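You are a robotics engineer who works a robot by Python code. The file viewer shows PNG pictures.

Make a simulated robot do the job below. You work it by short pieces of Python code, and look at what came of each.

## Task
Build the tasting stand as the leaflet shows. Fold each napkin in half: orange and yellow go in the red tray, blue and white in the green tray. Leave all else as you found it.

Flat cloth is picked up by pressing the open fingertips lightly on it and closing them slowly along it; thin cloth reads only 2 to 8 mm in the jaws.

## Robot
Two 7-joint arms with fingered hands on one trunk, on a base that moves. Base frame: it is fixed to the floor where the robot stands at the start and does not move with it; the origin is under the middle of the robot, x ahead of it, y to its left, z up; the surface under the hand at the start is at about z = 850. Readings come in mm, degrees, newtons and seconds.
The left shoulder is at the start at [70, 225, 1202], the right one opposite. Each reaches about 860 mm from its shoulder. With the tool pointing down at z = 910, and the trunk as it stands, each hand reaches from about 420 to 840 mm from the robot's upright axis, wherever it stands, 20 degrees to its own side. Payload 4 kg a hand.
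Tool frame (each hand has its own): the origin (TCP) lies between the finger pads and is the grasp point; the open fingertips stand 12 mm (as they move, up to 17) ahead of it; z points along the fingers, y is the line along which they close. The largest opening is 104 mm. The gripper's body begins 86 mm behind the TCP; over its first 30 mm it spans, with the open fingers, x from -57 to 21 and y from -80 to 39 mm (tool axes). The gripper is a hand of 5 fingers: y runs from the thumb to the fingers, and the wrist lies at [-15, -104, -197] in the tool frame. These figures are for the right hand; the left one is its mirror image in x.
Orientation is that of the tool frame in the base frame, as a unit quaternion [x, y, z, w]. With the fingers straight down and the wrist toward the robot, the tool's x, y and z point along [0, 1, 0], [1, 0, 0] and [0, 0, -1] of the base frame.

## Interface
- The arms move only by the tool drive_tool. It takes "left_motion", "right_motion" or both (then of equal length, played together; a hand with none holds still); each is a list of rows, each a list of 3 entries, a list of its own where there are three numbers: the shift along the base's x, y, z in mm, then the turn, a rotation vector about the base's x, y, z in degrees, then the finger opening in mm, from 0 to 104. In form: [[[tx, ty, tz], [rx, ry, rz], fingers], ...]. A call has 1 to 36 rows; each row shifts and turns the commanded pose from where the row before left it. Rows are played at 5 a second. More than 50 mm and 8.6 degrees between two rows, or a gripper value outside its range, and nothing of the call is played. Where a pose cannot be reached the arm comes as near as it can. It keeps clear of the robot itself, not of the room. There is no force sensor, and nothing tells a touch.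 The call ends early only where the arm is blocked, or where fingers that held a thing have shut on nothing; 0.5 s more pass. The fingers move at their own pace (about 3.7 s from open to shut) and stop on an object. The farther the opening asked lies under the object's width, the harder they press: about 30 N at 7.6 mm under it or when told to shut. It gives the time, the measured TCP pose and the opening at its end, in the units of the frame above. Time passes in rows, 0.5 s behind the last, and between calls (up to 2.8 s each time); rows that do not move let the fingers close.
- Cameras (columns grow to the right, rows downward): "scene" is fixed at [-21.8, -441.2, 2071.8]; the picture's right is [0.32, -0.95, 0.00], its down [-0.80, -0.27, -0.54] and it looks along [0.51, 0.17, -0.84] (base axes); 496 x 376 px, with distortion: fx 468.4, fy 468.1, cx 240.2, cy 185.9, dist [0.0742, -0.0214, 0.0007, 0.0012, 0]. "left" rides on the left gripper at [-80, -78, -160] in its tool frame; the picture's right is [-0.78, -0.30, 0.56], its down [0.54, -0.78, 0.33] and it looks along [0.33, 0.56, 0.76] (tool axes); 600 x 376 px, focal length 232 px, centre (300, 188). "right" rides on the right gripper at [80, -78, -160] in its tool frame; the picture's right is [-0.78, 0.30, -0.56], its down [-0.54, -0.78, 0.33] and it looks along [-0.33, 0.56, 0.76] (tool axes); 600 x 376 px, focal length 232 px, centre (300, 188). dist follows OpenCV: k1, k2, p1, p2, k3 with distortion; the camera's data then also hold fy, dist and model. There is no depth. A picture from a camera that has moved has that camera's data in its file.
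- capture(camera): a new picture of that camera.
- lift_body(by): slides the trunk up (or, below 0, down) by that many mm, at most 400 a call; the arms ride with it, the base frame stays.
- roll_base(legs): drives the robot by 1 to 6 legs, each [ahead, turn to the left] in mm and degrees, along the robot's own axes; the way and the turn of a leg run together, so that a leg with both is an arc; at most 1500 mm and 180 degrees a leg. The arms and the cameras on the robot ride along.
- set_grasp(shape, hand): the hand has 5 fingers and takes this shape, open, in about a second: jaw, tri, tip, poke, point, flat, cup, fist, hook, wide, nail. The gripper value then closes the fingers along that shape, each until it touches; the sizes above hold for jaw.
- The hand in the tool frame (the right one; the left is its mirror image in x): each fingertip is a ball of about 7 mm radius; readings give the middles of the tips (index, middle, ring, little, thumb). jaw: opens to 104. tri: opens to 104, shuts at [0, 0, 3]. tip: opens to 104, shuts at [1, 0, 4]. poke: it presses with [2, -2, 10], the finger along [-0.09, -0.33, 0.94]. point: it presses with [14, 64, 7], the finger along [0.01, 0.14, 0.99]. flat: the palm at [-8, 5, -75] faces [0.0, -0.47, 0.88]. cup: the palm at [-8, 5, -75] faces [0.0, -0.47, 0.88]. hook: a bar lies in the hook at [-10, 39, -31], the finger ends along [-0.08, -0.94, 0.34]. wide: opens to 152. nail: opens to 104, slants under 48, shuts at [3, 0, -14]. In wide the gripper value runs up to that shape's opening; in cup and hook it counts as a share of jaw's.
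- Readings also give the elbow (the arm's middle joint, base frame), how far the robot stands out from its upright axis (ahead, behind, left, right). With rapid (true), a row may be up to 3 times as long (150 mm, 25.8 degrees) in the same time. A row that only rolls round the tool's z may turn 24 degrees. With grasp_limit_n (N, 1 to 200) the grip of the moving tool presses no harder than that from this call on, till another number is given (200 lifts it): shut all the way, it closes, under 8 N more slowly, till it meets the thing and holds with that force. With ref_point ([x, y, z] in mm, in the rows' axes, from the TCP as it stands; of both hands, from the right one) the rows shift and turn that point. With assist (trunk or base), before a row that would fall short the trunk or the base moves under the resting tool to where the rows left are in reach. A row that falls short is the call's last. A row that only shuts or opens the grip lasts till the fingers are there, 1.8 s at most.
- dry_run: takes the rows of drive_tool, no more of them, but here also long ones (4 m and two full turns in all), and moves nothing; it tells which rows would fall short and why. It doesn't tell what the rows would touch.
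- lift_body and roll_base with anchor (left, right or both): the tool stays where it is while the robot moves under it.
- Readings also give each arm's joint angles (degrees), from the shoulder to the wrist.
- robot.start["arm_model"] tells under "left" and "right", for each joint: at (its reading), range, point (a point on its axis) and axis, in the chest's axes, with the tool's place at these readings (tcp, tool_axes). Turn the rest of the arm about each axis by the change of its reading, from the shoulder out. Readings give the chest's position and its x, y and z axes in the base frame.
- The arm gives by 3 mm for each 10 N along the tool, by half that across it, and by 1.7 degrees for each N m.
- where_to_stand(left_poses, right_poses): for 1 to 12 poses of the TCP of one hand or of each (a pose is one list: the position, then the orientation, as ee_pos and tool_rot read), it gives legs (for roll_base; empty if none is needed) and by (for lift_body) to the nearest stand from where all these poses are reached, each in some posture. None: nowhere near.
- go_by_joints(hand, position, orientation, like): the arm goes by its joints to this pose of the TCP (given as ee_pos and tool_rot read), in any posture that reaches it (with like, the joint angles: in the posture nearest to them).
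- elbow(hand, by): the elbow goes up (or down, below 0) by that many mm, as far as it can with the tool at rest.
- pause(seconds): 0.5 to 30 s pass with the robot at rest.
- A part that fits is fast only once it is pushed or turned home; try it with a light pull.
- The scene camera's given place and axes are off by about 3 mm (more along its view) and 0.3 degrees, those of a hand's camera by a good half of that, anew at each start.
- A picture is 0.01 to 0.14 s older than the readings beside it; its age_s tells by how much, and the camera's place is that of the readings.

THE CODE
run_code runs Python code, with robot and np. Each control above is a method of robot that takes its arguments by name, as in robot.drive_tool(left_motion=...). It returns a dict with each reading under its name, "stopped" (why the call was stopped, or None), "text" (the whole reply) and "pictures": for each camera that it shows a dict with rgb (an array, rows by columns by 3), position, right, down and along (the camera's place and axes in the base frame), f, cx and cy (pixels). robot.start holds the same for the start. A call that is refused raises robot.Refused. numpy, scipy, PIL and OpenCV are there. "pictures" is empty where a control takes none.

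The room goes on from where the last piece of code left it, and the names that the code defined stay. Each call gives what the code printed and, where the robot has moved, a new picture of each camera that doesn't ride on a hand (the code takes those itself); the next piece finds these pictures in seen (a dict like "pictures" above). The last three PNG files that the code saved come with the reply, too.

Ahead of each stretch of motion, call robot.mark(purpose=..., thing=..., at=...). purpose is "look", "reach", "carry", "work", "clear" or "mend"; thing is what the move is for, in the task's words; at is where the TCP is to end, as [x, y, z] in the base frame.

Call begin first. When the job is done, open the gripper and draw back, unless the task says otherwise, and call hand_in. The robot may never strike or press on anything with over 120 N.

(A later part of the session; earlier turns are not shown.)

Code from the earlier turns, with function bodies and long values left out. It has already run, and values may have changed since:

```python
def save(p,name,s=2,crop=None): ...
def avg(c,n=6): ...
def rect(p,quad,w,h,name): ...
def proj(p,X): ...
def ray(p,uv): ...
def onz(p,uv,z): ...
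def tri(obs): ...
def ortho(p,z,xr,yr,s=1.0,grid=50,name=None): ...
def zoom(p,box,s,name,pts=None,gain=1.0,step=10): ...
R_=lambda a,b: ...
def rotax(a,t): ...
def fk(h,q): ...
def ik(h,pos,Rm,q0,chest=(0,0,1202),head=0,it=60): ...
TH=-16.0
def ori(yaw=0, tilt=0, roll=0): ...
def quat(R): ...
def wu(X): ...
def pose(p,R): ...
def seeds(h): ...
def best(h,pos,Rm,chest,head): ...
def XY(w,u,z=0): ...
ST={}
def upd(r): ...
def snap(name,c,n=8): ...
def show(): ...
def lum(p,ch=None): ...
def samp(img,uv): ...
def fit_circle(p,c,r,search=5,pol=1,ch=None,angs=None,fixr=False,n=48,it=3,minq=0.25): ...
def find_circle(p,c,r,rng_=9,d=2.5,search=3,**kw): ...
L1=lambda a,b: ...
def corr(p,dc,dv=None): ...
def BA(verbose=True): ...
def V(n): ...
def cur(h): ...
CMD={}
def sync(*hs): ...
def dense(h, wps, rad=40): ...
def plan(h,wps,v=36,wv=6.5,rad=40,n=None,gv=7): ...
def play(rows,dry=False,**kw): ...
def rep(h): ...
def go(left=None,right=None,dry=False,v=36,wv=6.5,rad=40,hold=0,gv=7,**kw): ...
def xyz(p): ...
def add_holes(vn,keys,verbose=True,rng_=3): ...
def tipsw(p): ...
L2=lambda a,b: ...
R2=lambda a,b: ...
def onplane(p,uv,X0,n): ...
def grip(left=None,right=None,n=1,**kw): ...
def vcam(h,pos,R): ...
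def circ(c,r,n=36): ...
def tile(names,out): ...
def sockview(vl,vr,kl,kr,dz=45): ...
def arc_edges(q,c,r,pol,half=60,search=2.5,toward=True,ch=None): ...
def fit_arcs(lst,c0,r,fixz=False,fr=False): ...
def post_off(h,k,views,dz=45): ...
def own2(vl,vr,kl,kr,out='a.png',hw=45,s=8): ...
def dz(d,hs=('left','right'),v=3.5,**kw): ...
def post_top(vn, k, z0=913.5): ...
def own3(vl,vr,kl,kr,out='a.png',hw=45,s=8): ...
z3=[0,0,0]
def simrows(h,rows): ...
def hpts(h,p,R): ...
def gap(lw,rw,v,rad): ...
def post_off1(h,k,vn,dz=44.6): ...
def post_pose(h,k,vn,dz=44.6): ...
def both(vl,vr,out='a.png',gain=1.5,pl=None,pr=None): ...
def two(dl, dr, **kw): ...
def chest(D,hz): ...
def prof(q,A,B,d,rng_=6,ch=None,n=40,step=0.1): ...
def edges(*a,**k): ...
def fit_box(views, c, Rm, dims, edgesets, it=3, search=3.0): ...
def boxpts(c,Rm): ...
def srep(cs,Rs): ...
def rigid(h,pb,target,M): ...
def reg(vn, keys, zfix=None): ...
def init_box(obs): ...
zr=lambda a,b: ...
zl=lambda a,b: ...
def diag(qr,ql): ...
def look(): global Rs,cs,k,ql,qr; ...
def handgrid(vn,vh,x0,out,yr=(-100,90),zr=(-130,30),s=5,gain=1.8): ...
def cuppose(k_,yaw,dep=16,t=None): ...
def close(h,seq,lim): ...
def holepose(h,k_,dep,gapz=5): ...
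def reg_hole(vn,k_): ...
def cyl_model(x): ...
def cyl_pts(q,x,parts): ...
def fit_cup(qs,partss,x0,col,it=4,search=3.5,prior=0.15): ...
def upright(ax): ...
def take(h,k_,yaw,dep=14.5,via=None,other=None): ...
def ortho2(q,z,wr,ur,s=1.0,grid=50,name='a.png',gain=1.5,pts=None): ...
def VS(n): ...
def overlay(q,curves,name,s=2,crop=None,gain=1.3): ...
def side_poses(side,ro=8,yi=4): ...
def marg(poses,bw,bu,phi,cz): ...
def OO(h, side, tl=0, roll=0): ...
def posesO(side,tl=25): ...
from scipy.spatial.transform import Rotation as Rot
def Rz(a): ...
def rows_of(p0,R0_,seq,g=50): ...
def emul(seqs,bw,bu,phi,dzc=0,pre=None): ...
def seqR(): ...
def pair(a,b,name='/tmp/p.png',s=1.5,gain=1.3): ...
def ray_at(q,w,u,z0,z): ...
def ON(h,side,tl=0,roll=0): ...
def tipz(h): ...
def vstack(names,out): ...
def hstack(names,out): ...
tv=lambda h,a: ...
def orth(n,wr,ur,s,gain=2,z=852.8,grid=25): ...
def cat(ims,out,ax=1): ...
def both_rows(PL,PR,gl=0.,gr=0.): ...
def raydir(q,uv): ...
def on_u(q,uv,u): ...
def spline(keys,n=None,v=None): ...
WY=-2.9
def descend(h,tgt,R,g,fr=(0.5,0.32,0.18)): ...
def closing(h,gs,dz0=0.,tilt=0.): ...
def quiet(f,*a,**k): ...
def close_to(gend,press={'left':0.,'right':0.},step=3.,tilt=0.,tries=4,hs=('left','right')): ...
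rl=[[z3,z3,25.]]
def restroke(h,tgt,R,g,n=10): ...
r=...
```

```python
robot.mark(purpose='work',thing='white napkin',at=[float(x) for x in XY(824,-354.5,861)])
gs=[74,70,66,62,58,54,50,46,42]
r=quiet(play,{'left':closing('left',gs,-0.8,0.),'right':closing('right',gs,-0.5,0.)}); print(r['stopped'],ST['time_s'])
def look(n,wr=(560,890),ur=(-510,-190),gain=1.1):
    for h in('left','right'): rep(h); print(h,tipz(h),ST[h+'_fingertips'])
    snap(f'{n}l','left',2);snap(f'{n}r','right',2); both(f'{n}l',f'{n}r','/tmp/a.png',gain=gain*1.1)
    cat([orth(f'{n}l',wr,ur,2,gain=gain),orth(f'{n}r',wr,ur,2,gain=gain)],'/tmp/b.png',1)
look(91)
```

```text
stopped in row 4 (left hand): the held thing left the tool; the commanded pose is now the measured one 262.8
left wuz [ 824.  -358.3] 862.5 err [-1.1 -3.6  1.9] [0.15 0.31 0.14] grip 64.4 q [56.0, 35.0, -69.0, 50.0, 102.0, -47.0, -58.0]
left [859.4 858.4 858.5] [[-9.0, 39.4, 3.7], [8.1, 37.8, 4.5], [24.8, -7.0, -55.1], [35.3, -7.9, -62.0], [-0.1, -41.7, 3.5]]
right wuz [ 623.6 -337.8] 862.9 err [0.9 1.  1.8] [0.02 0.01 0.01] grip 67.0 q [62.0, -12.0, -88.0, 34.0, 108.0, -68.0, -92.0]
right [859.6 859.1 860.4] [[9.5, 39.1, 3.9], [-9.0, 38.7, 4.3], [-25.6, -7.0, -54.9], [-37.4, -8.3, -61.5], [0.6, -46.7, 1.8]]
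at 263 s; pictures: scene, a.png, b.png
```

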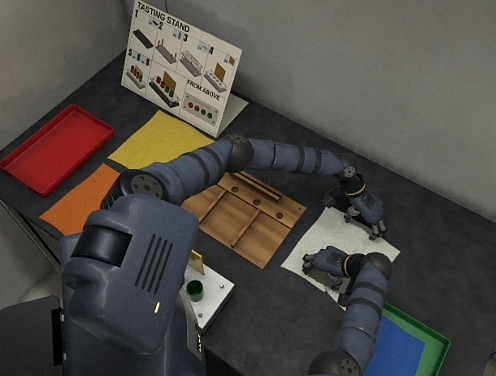

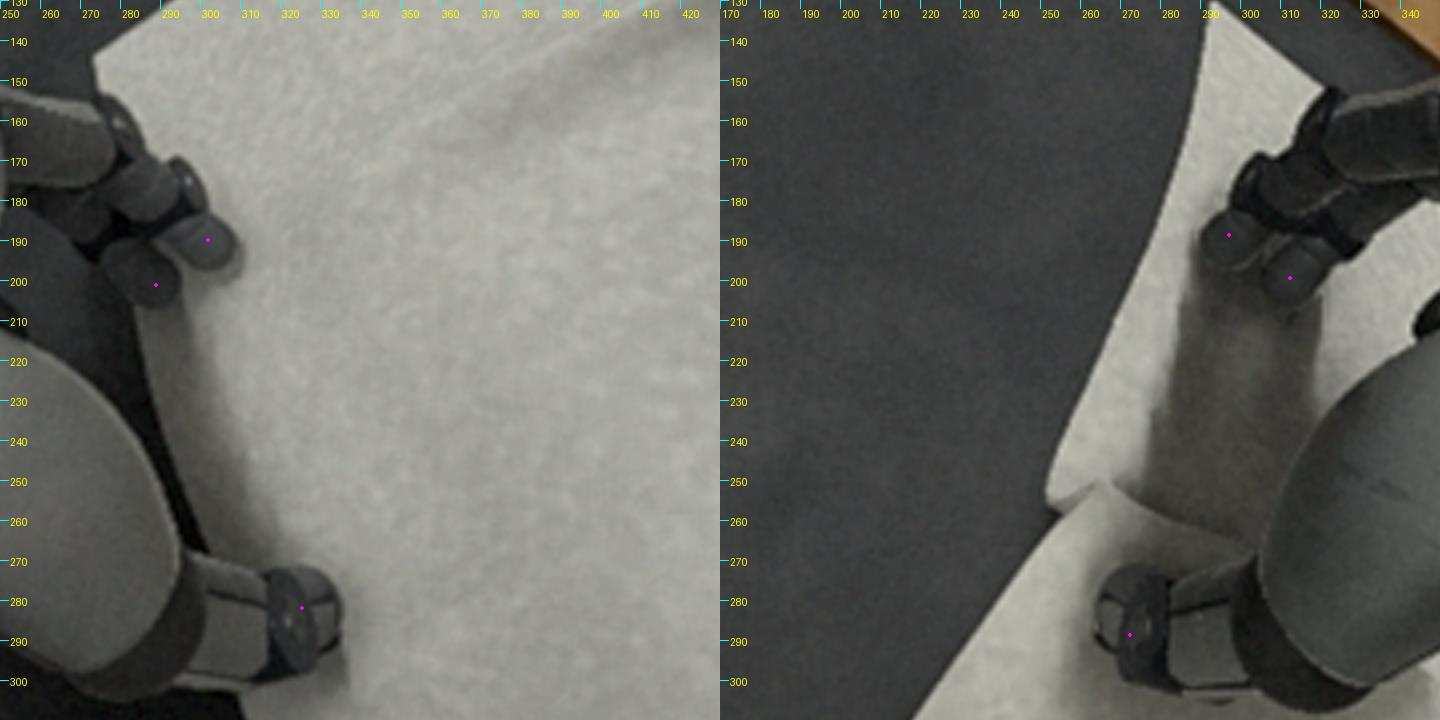

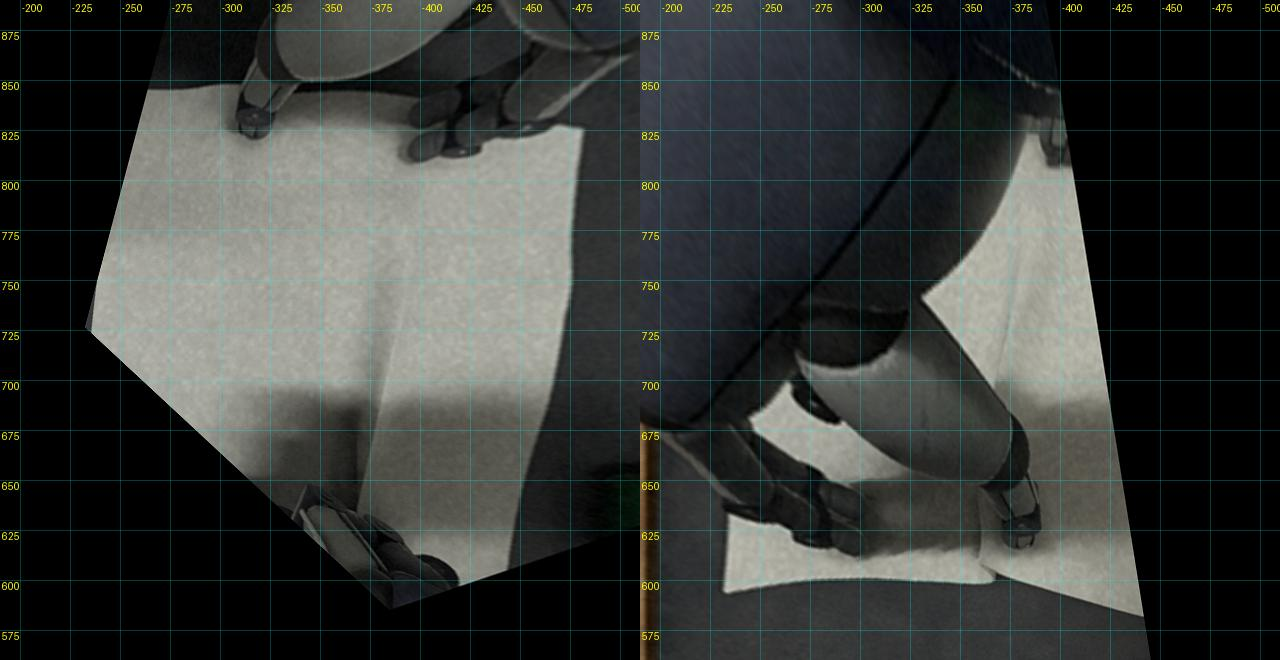

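```python
r=robot.capture(camera='right')
print([k for k in r.keys()][:8])
for h in('left','right'):
    if h+'_ee_pos' in r: print(h,r[h+'_ee_pos'],ST[h+'_ee_pos'],r[h+'_gripper_width'],r[h+'_fingertips'])
snap('92r','right',4);snap('92l','left',4)
zoom(V('92r'),(220,120,420,376),4,'/tmp/a.png',gain=1.2)
zoom(V('92l'),(330,0,600,200),4,'/tmp/b.png',gain=1.2)
```

```text
['stopped', 'text', 'taken', 'pictures']
at 263 s; pictures: a.png, b.png
```

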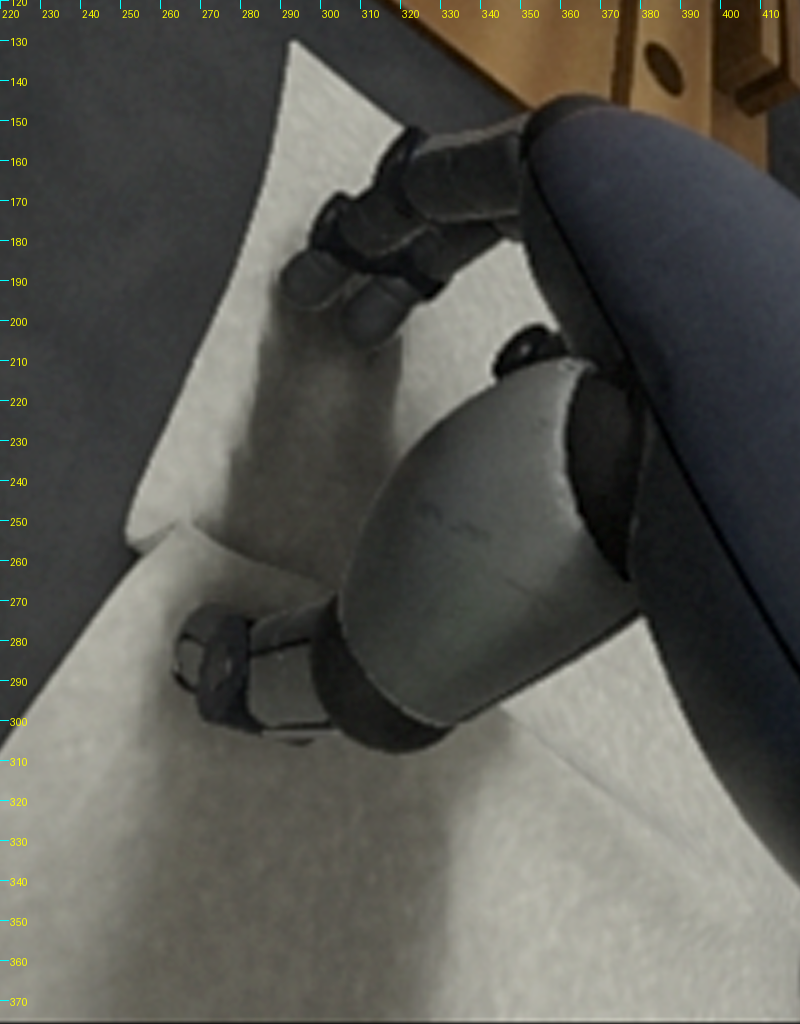

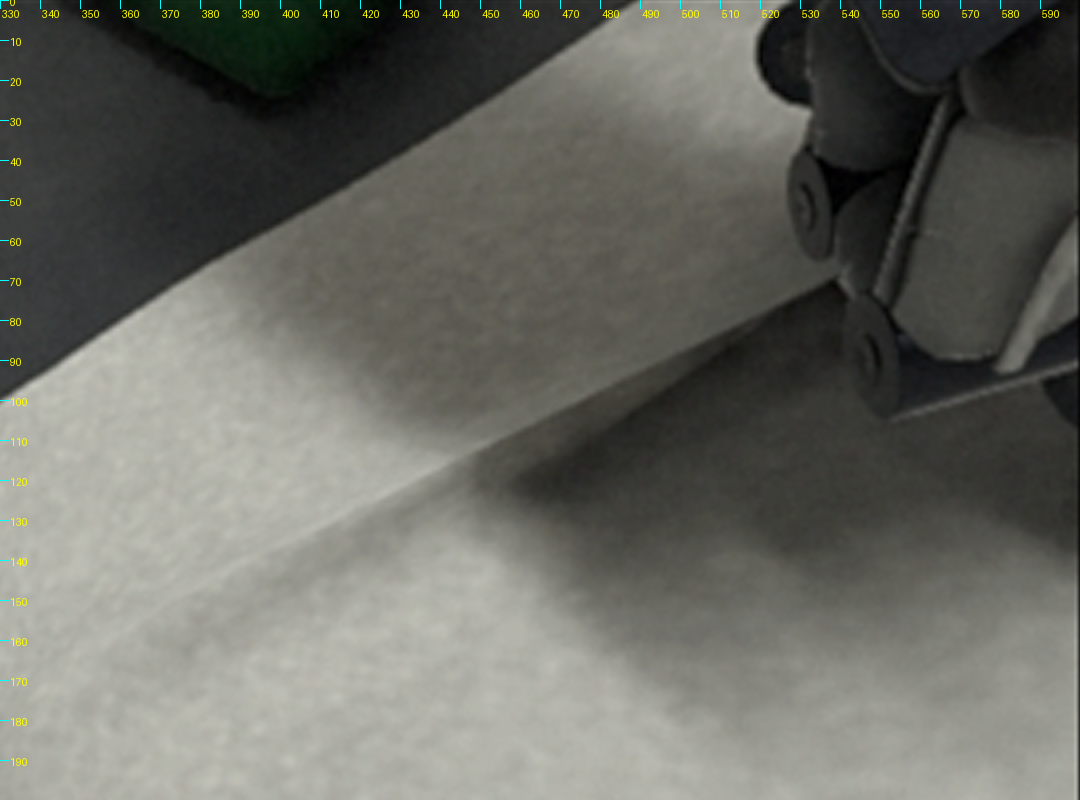

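```python
sync()
robot.mark(purpose='mend',thing='white napkin',at=[float(x) for x in XY(624,-363,863.6)])
p0=CMD['right'][0]; R1=ori(TH+90+WY,3.3)
seq=[(p0+[0,0,0.7],R1,70.)]+[(p0+XY(1.5*k/6,-25*k/6,0.7),R1,70.) for k in range(1,7)]
r=quiet(play,{'right':rows_of(p0,CMD['right'][1],seq)}); print(r['stopped'],ST['time_s'])
look(93)
```

```text
None 264.8
left wuz [ 824. -356.] 862.5 err [0.7 2.2 0. ] [-0.13 -0.09  0.11] grip 61.9 q [56.0, 35.0, -69.0, 50.0, 102.0, -47.0, -58.0]
left [859.4 858.5 859.1] [[-9.0, 39.4, 3.7], [8.1, 37.8, 4.5], [24.8, -7.0, -55.1], [35.3, -7.9, -62.0], [0.1, -40.1, 2.8]]
right wuz [ 625.1 -360.3] 864.9 err [0.7 2.4 1.3] [-0.01  0.2   0.13] grip 70.0 q [62.0, -13.0, -85.0, 27.0, 110.0, -72.0, -99.0]
right [862.8 863.5 859.1] [[9.5, 42.2, 4.5], [-8.6, 41.9, 3.7], [-25.6, -7.0, -54.9], [-37.4, -8.3, -61.5], [0.4, -42.9, 3.4]]
at 265 s; pictures: scene, a.png, b.png
```

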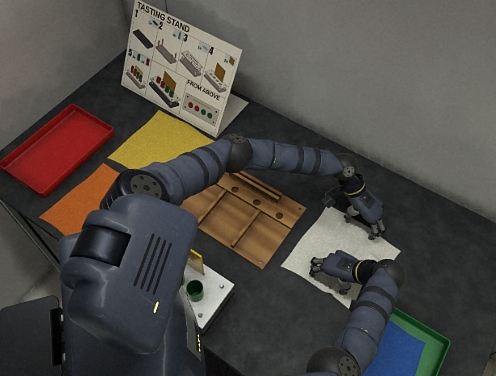

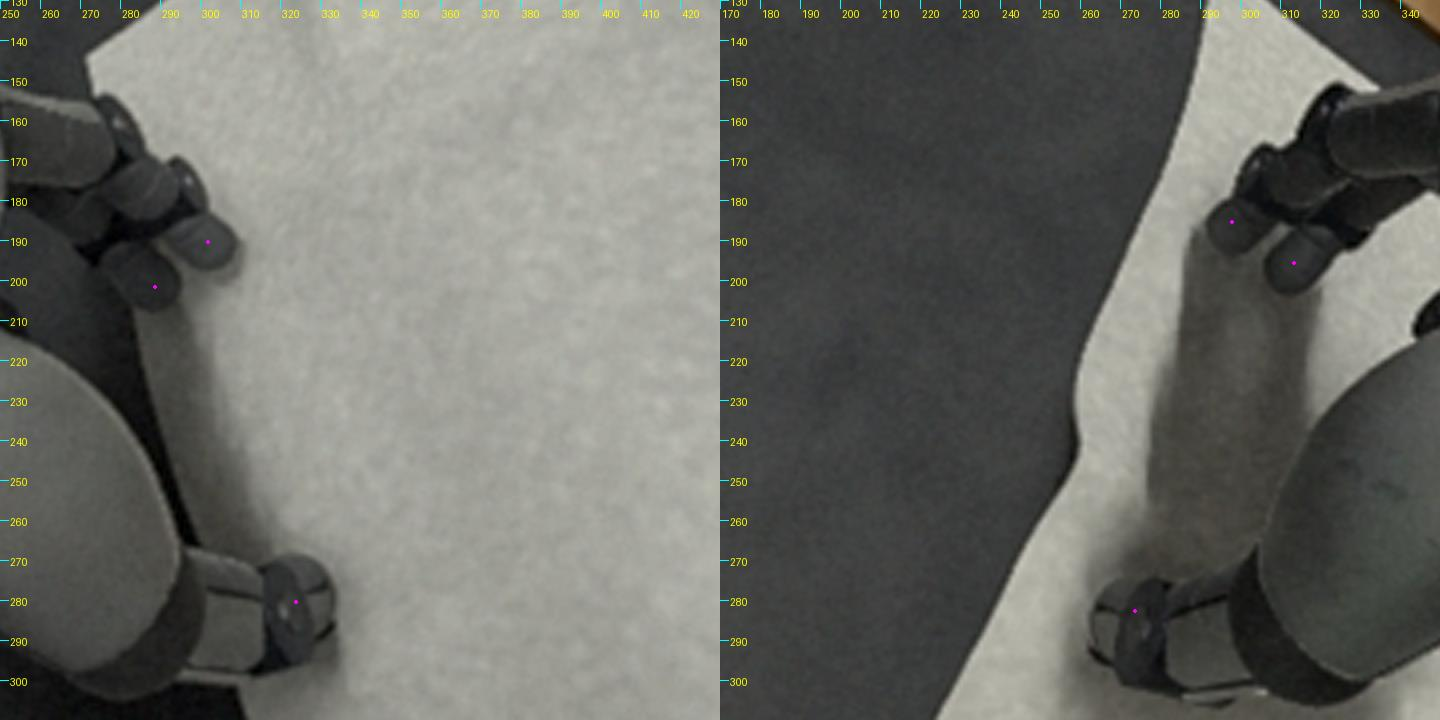

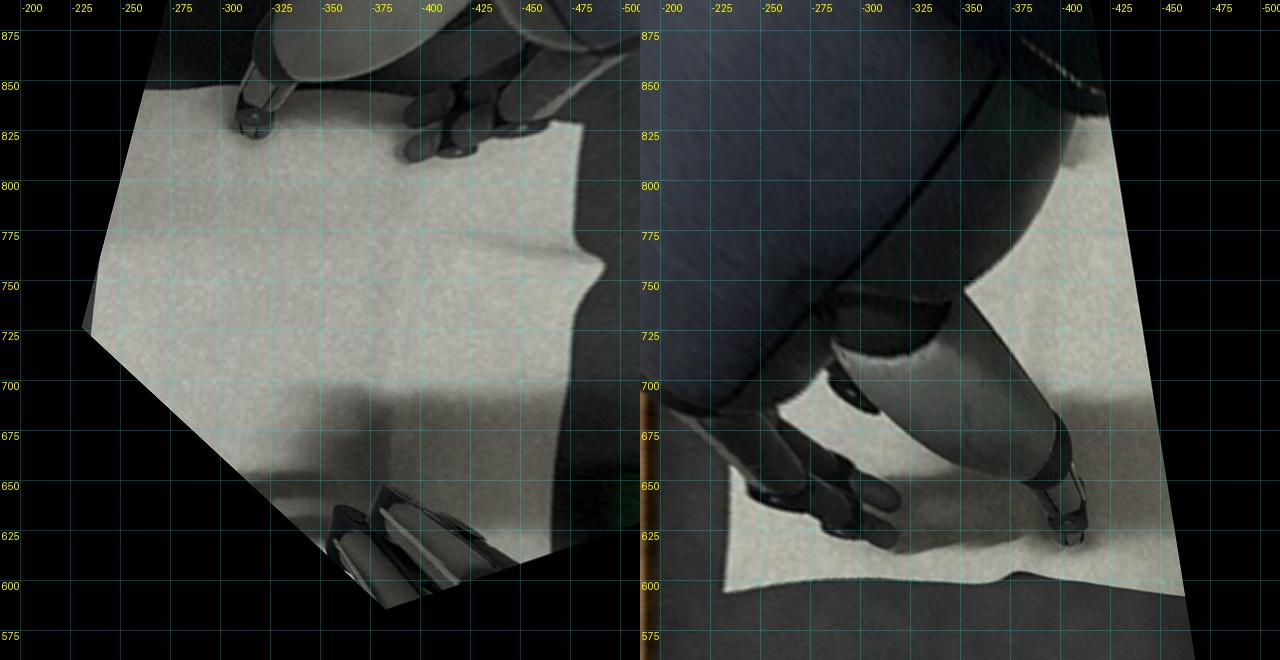

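```python
robot.mark(purpose='mend',thing='white napkin',at=[float(x) for x in XY(623,-340,862.7)])
p0=CMD['right'][0]; R1=ori(TH+90+WY,3.3)
seq=[(p0+[0,0,6],R1,70.),(p0+[0,0,14],R1,36.)]+[(XY(624,-363+7*k/6,877.6),R1,36.) for k in range(1,7)]+[(XY(623,-356,z),R1,36.) for z in(870,865,862.7)]+[(XY(623,-356+4*k,862.7),R1,36.) for k in range(1,5)]
r=quiet(play,{'right':rows_of(p0,CMD['right'][1],seq)}); print(r['stopped'],ST['time_s'])
look(94)
```

```text
None 268.2
left wuz [ 823.8 -357.3] 863.1 err [0.1 1.  0.6] [-0.11  0.02  0.11] grip 64.3 q [56.0, 35.0, -69.0, 50.0, 102.0, -47.0, -58.0]
left [860.  860.8 859. ] [[-9.0, 39.4, 3.7], [8.2, 37.9, 2.8], [24.8, -7.0, -55.1], [35.3, -7.9, -62.0], [-0.4, -37.9, 3.5]]
right wuz [ 622.7 -341.7] 864.8 err [-0.7 -1.5  2.1] [-0.26  0.12  0.13] grip 36.7 q [61.0, -12.0, -85.0, 33.0, 108.0, -70.0, -95.0]
right [861.9 862.5 859.8] [[8.9, 25.2, 4.2], [-9.6, 24.8, 3.6], [-25.6, -7.0, -54.9], [-36.7, -8.4, -61.0], [-1.1, -27.4, 3.6]]
at 268 s; pictures: scene, a.png, b.png
```

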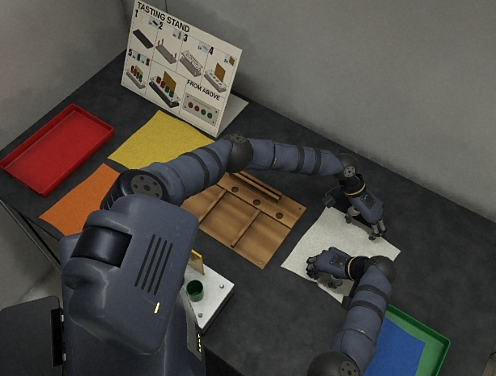

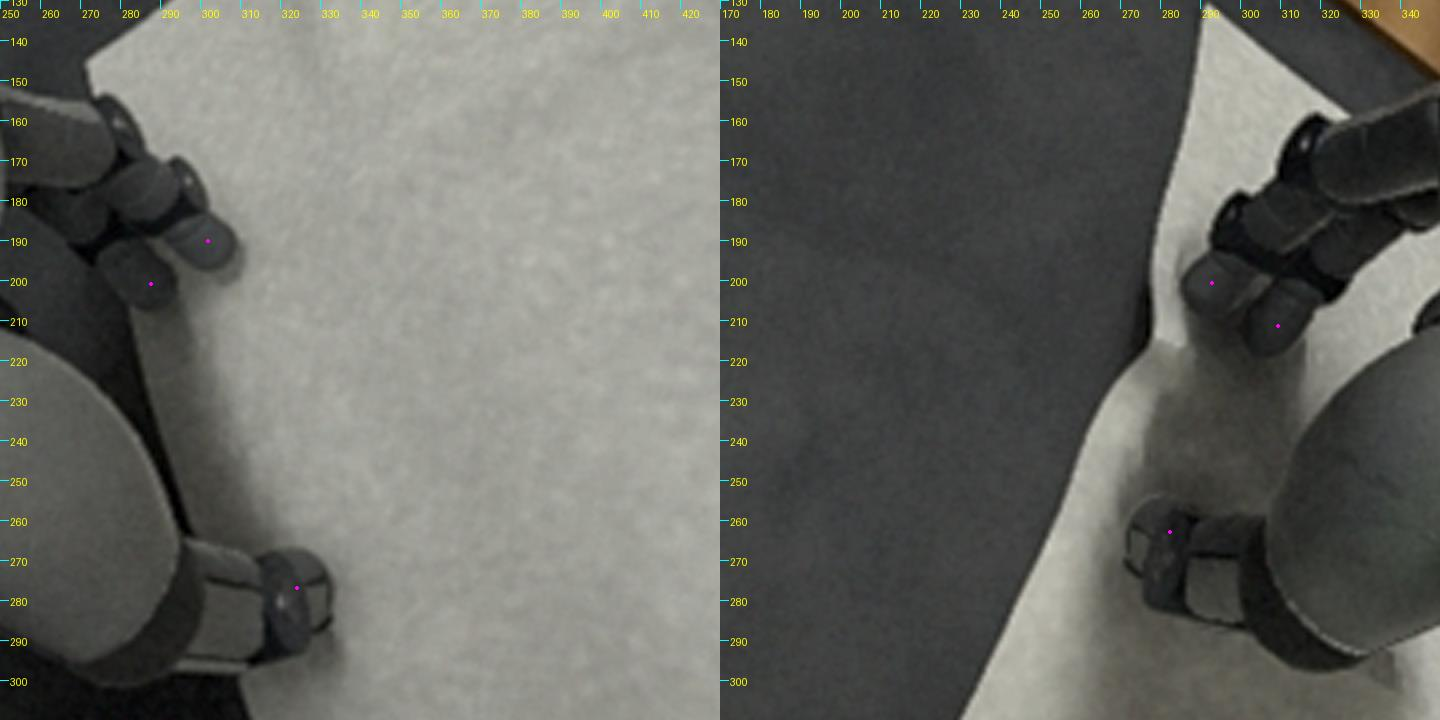

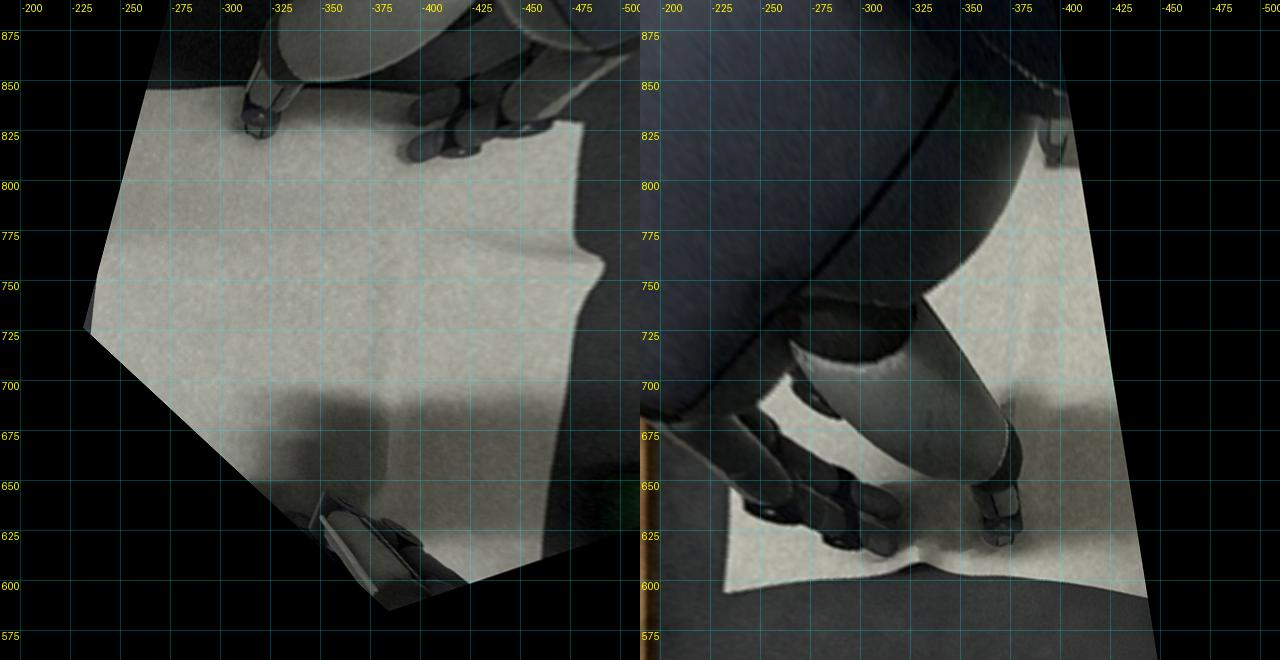

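```python
robot.mark(purpose='mend',thing='white napkin',at=[float(x) for x in XY(623,-330,862.9)])
p0=CMD['right'][0]; R1=CMD['right'][1]
gs=[36,32.5,29,25.5,22,18.5,15]
seq=[(p0+XY(0,1.55*k,0.9-0.11*k),R1,g) for k,g in enumerate(gs)]
r=quiet(play,{'right':rows_of(p0,R1,seq)},grasp_limit_n=12); print(r['stopped'],ST['time_s'])
look(95)
```

```text
None 270.1
left wuz [ 824.2 -356.9] 862.5 err [0.6 1.2 0. ] [0.   0.   0.11] grip 61.2 q [56.0, 35.0, -69.0, 50.0, 102.0, -47.0, -58.0]
left [859.4 860.1 858.6] [[-9.0, 39.4, 3.7], [8.2, 37.9, 2.8], [24.8, -7.0, -55.1], [35.3, -7.9, -62.0], [-0.3, -39.4, 3.4]]
right wuz [ 622.5 -330.3] 863.3 err [-0.4  0.5  0.4] [ 0.17 -0.06  0.13] grip 11.6 q [61.0, -12.0, -85.0, 33.0, 107.0, -70.0, -94.0]
right [860.8 861.7 863.2] [[8.1, 10.9, 3.2], [-9.3, 10.3, 2.2], [-25.7, -6.6, -64.7], [-36.5, -4.4, -70.1], [1.3, -5.2, -0.2]]
at 271 s; pictures: scene, a.png, b.png
```

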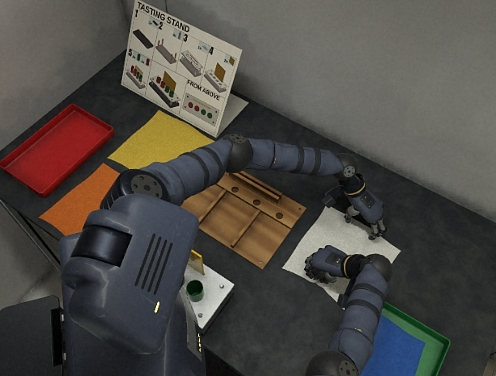

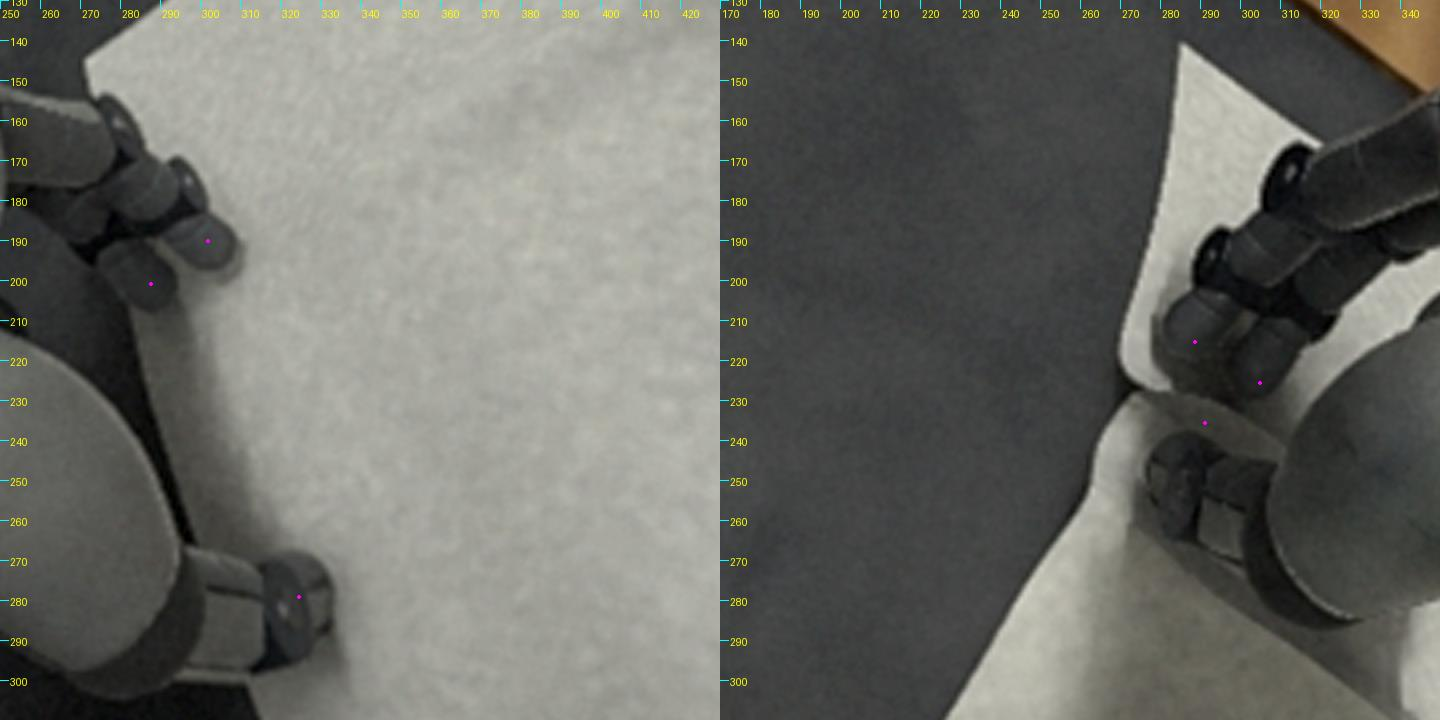

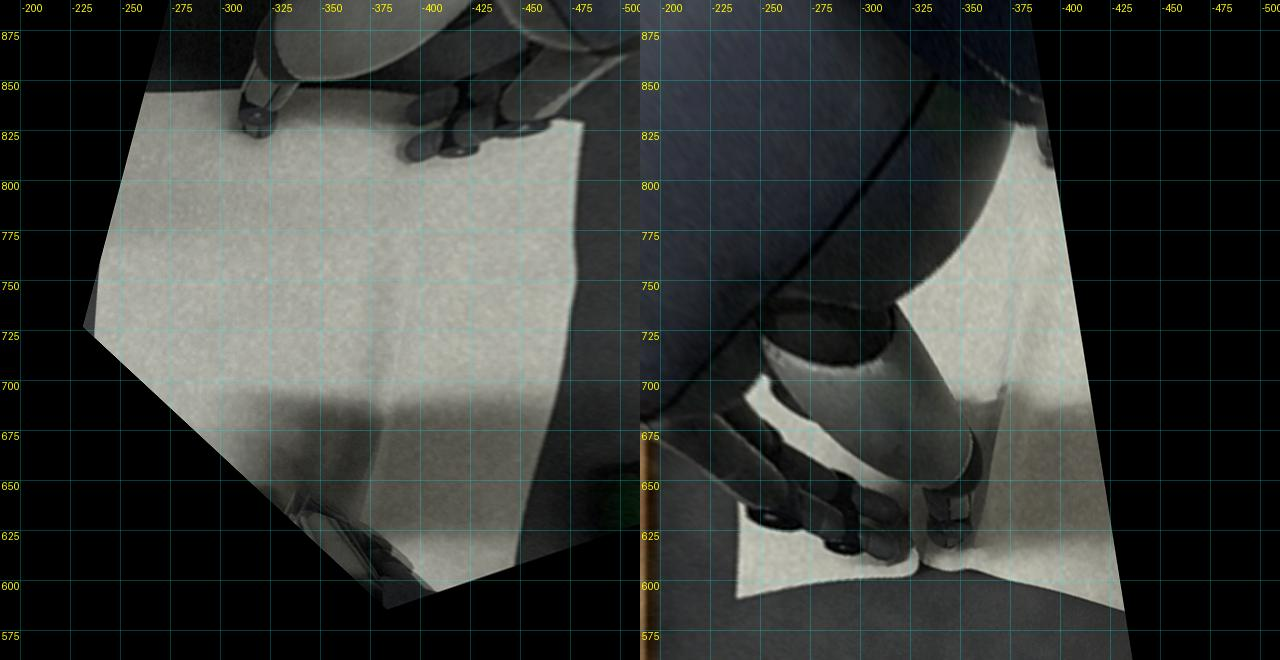

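```python
robot.mark(purpose='mend',thing='white napkin',at=[float(x) for x in XY(624,-343,884)])
p0=CMD['right'][0]; R1=ori(TH+90+WY,2.6)
seq=[(p0+[0,0,1],CMD['right'][1],20.),(p0+[0,0,3],R1,20.),(p0+[0,0,11],R1,20.),(XY(623,-334,882),R1,20.),(XY(624,-343,885),R1,20.)]
r=quiet(play,{'right':rows_of(p0,CMD['right'][1],seq)}); print(r['stopped'],ST['time_s'])
look(96)
zoom(V('96r'),(220,120,420,376),4,'/tmp/c.png',gain=1.2)
print(wu(np.array(V('96r')['position'])),V('96r')['position'][2])
```

```text
None 272.3
left wuz [ 824.2 -356.6] 862.4 err [ 0.7  1.5 -0.1] [0.   0.   0.11] grip 62.1 q [56.0, 35.0, -69.0, 50.0, 102.0, -47.0, -58.0]
left [859.3 860.  859. ] [[-9.0, 39.4, 3.7], [8.2, 37.9, 2.8], [24.8, -7.0, -55.1], [35.3, -7.9, -62.0], [-0.4, -40.8, 2.9]]
right wuz [ 623.4 -342.9] 885.0 err [-0.6  0.3  0. ] [0.2  0.05 0.13] grip 20.2 q [64.0, -9.0, -87.0, 38.0, 109.0, -70.0, -91.0]
right [882.1 881.8 881.3] [[9.4, 16.8, 3.7], [-9.1, 16.7, 4.0], [-24.5, -7.1, -54.9], [-35.3, -7.9, -61.8], [0.1, -17.5, 2.9]]
[ 540.7 -423.1] 1039.147922249044
at 272 s; pictures: scene, a.png, b.png, c.png
```

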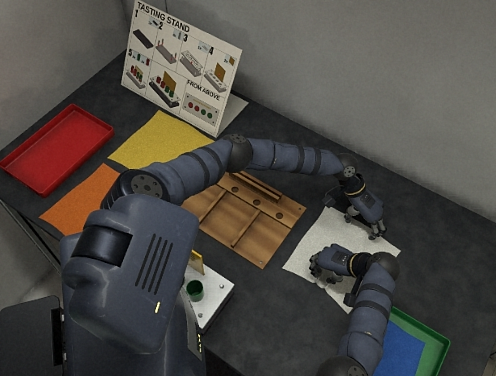

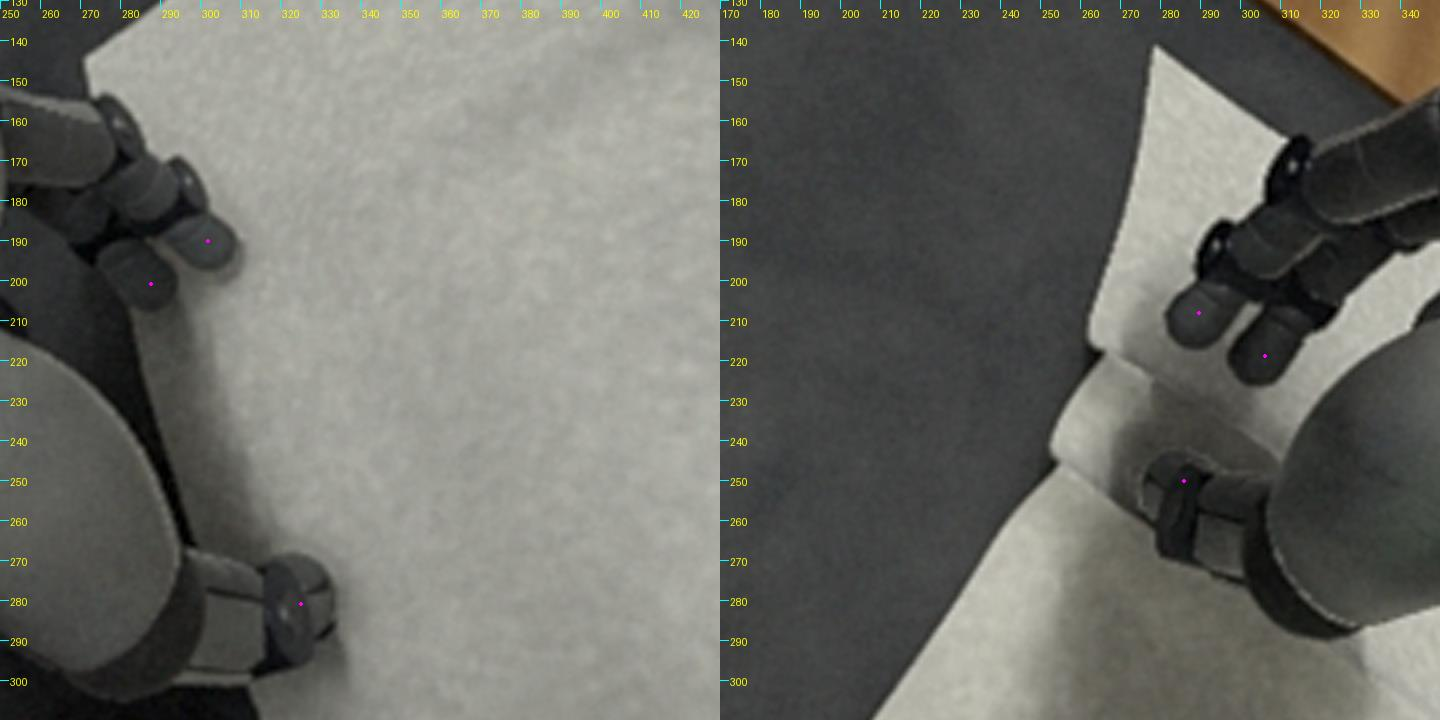

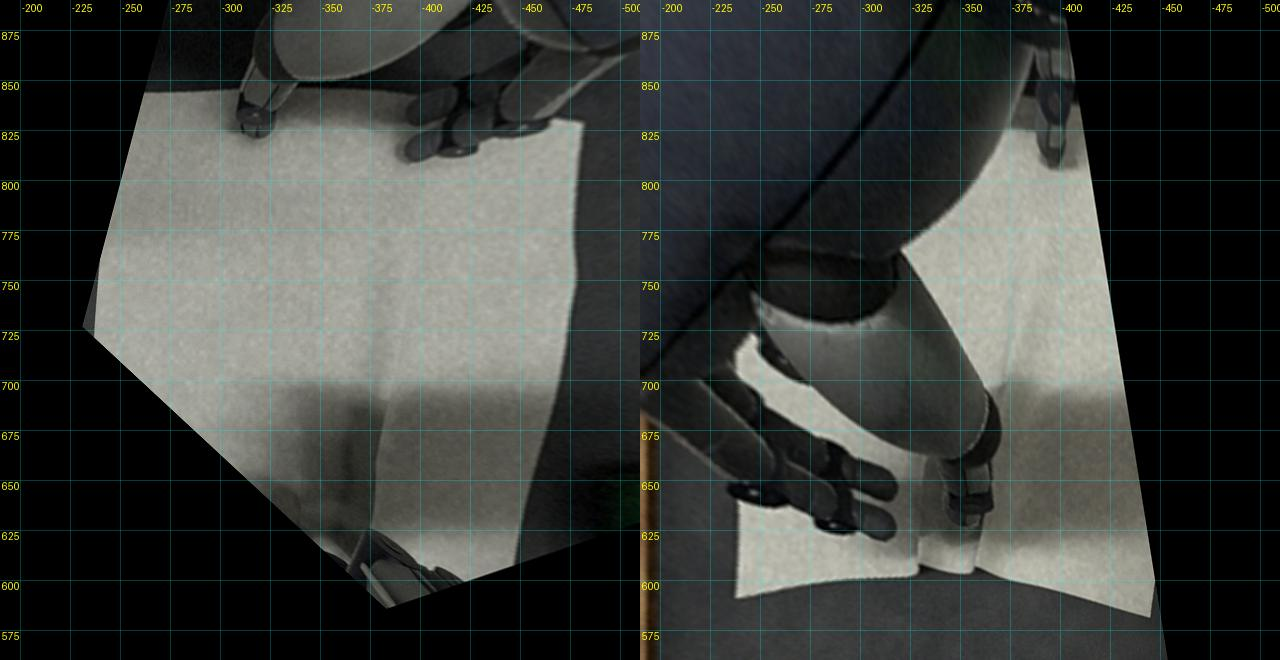

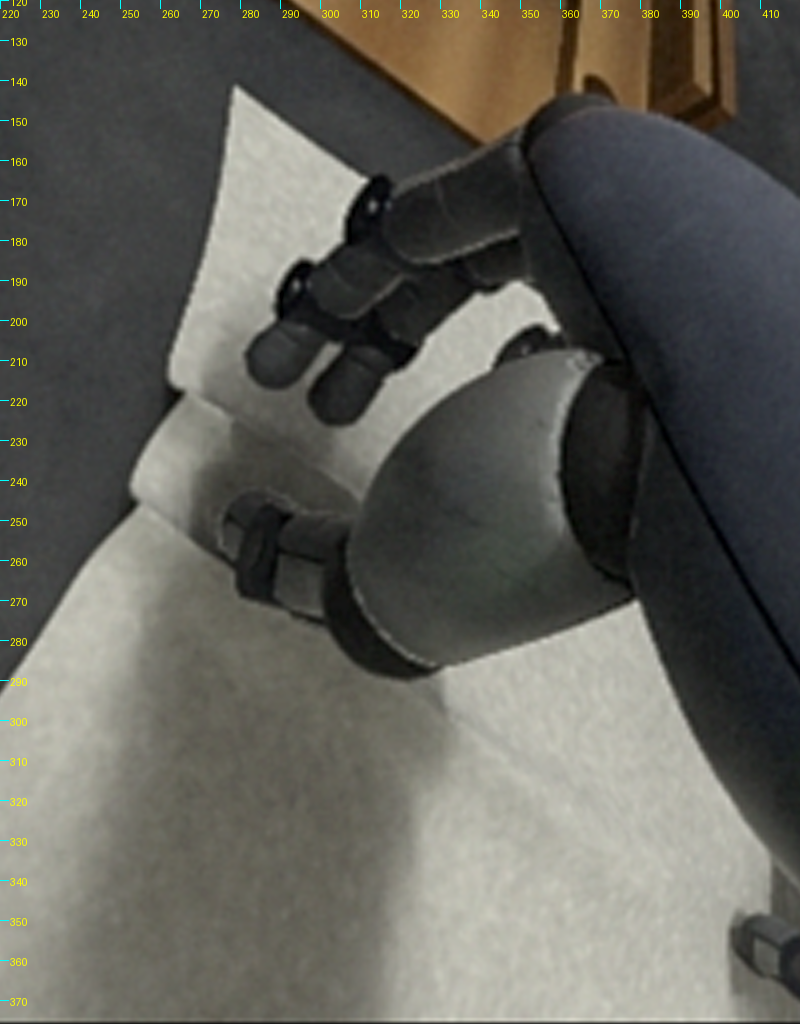

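```python
robot.mark(purpose='mend',thing='white napkin',at=[float(x) for x in XY(622,-350.5,862.8)])
p0=CMD['right'][0]; R1=ori(TH+90+WY,2.6)
seq=[(XY(622.5,-350.5,881),R1,14.)]+[(XY(622.5,-350.5,z),R1,14.) for z in(877,873,869,866,864,862.8)]
r=quiet(play,{'right':rows_of(p0,CMD['right'][1],seq)}); print(r['stopped'],ST['time_s'])
look(97)
zoom(V('97r'),(220,120,420,376),4,'/tmp/c.png',gain=1.2)
```

```text
None 274.2
left wuz [ 824.2 -356.2] 862.4 err [ 0.8  1.9 -0.1] [ 0.09 -0.13  0.11] grip 61.7 q [56.0, 35.0, -69.0, 50.0, 102.0, -47.0, -58.0]
left [859.2 860.  859.5] [[-9.0, 39.4, 3.7], [8.2, 37.9, 2.8], [24.8, -7.0, -55.1], [35.3, -7.9, -62.0], [0.0, -38.9, 2.5]]
right wuz [ 622.  -350.6] 863.8 err [-0.5  0.   1. ] [0.08 0.07 0.13] grip 15.6 q [62.0, -11.0, -86.0, 32.0, 109.0, -71.0, -96.0]
right [859.8 860.1 860.3] [[9.3, 13.1, 4.6], [-9.3, 14.2, 4.3], [-24.5, -7.1, -54.9], [-35.3, -7.9, -61.8], [0.1, -16.8, 2.7]]
at 274 s; pictures: scene, a.png, b.png, c.png
```

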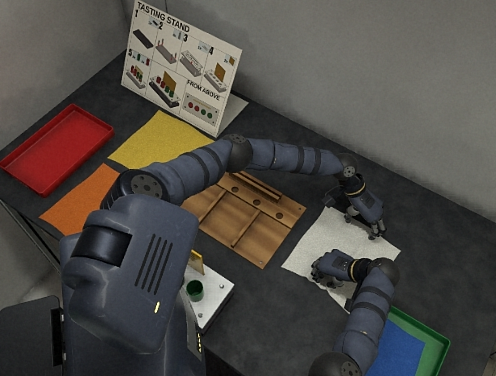

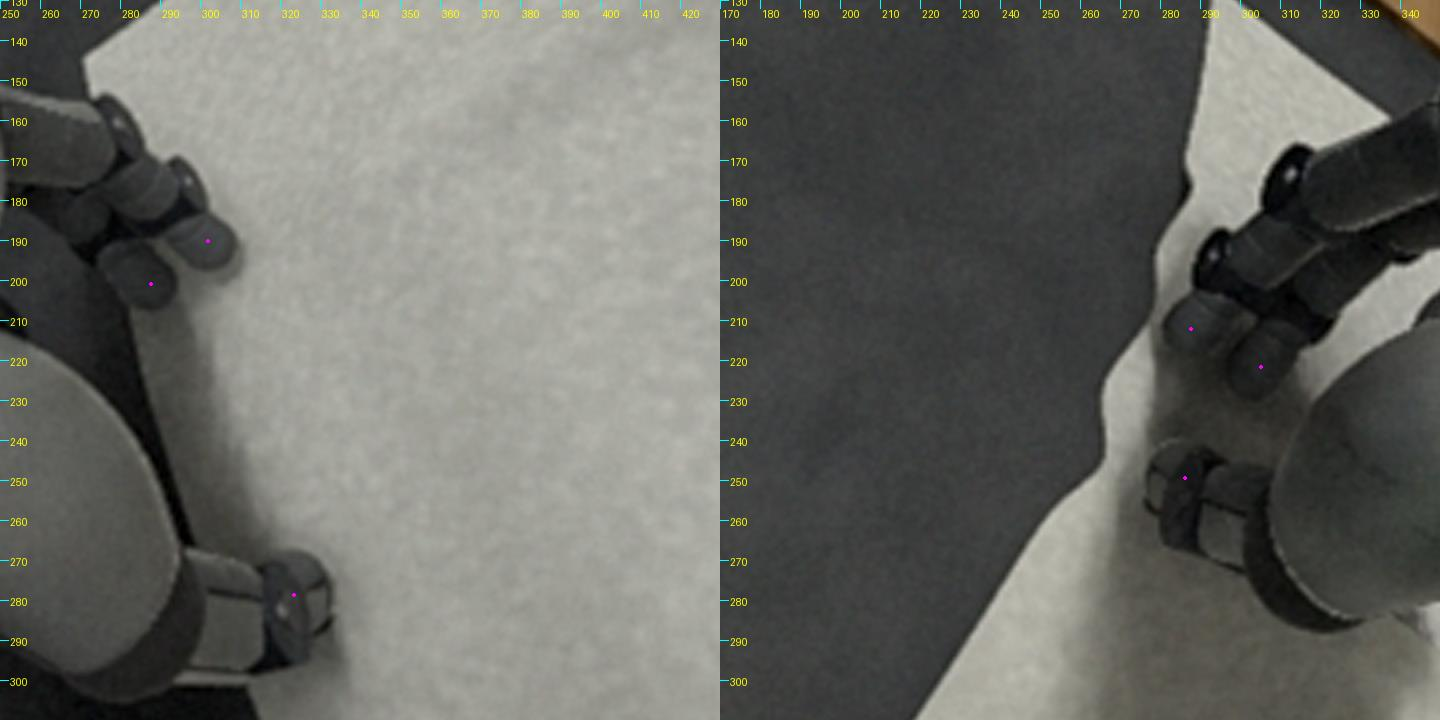

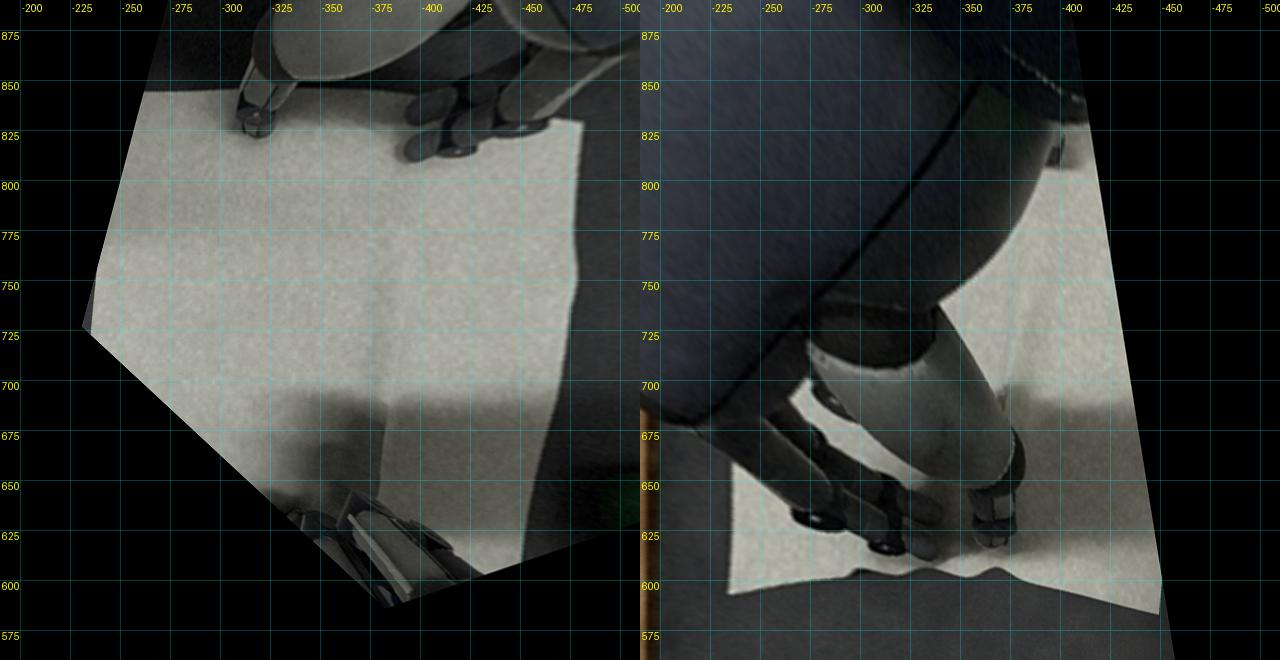

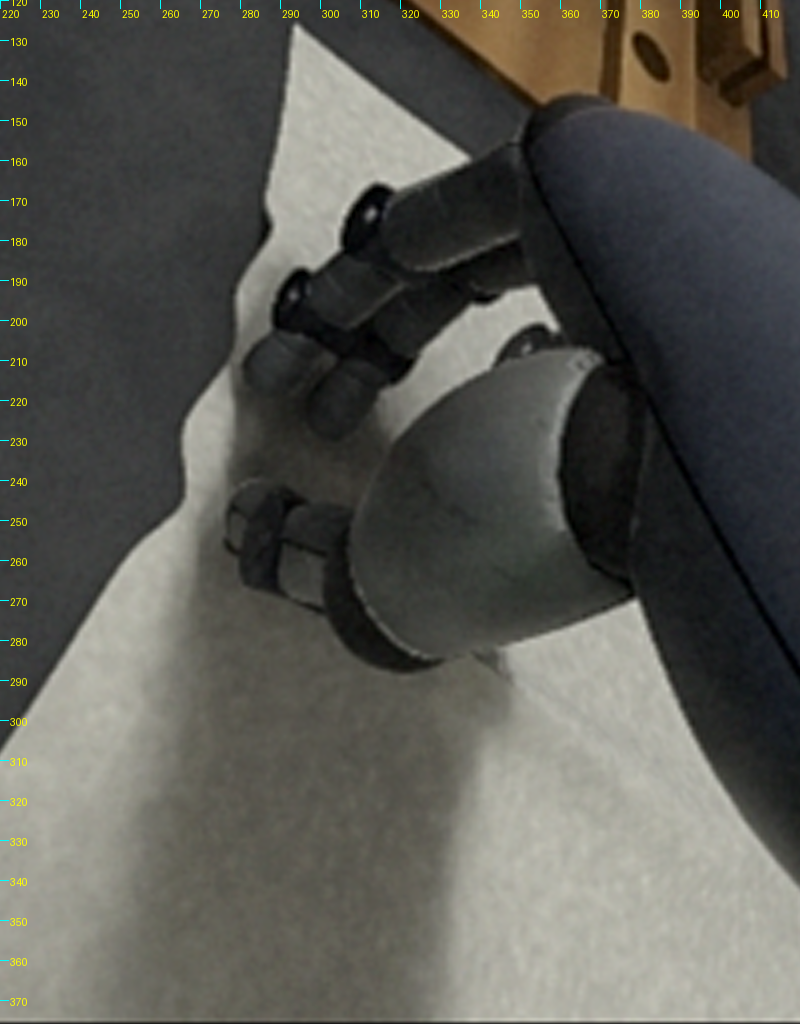

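```python
robot.mark(purpose='mend',thing='white napkin',at=[float(x) for x in XY(622,-349,862.6)])
p0=CMD['right'][0]; R1=CMD['right'][1]
seq=[(p0+XY(0,0.4*k,-0.05*k),R1,g) for k,g in enumerate([14,11,8,4,0,0])]
r=quiet(play,{'right':rows_of(p0,R1,seq)}); print(r['stopped'],ST['time_s'])
look(98)
zoom(V('98r'),(220,120,420,376),4,'/tmp/c.png',gain=1.2)
```

```text
stopped in row 6 (right hand): the held thing left the tool; the commanded pose is now the measured one 277.4
left wuz [ 823.9 -357.1] 863.0 err [0.2 1.1 0.5] [-0.13 -0.09  0.11] grip 64.3 q [56.0, 35.0, -69.0, 50.0, 102.0, -47.0, -58.0]
left [859.9 860.7 859.9] [[-9.0, 39.4, 3.7], [8.2, 37.9, 2.8], [24.8, -7.0, -55.1], [35.3, -7.9, -62.0], [0.0, -38.9, 2.5]]
right wuz [ 621.7 -349.3] 863.5 err [-1.  -0.5  1. ] [0.08 0.07 0.02] grip 0.0 q [62.0, -11.0, -86.0, 32.0, 109.0, -70.0, -95.0]
right [859.8 860.1 859.9] [[8.7, 1.0, 3.8], [-12.0, -2.4, 3.3], [-23.6, -7.3, -62.0], [-36.6, -7.8, -66.6], [-1.2, -1.8, 3.5]]
at 280 s; pictures: scene, a.png, b.png, c.png
```

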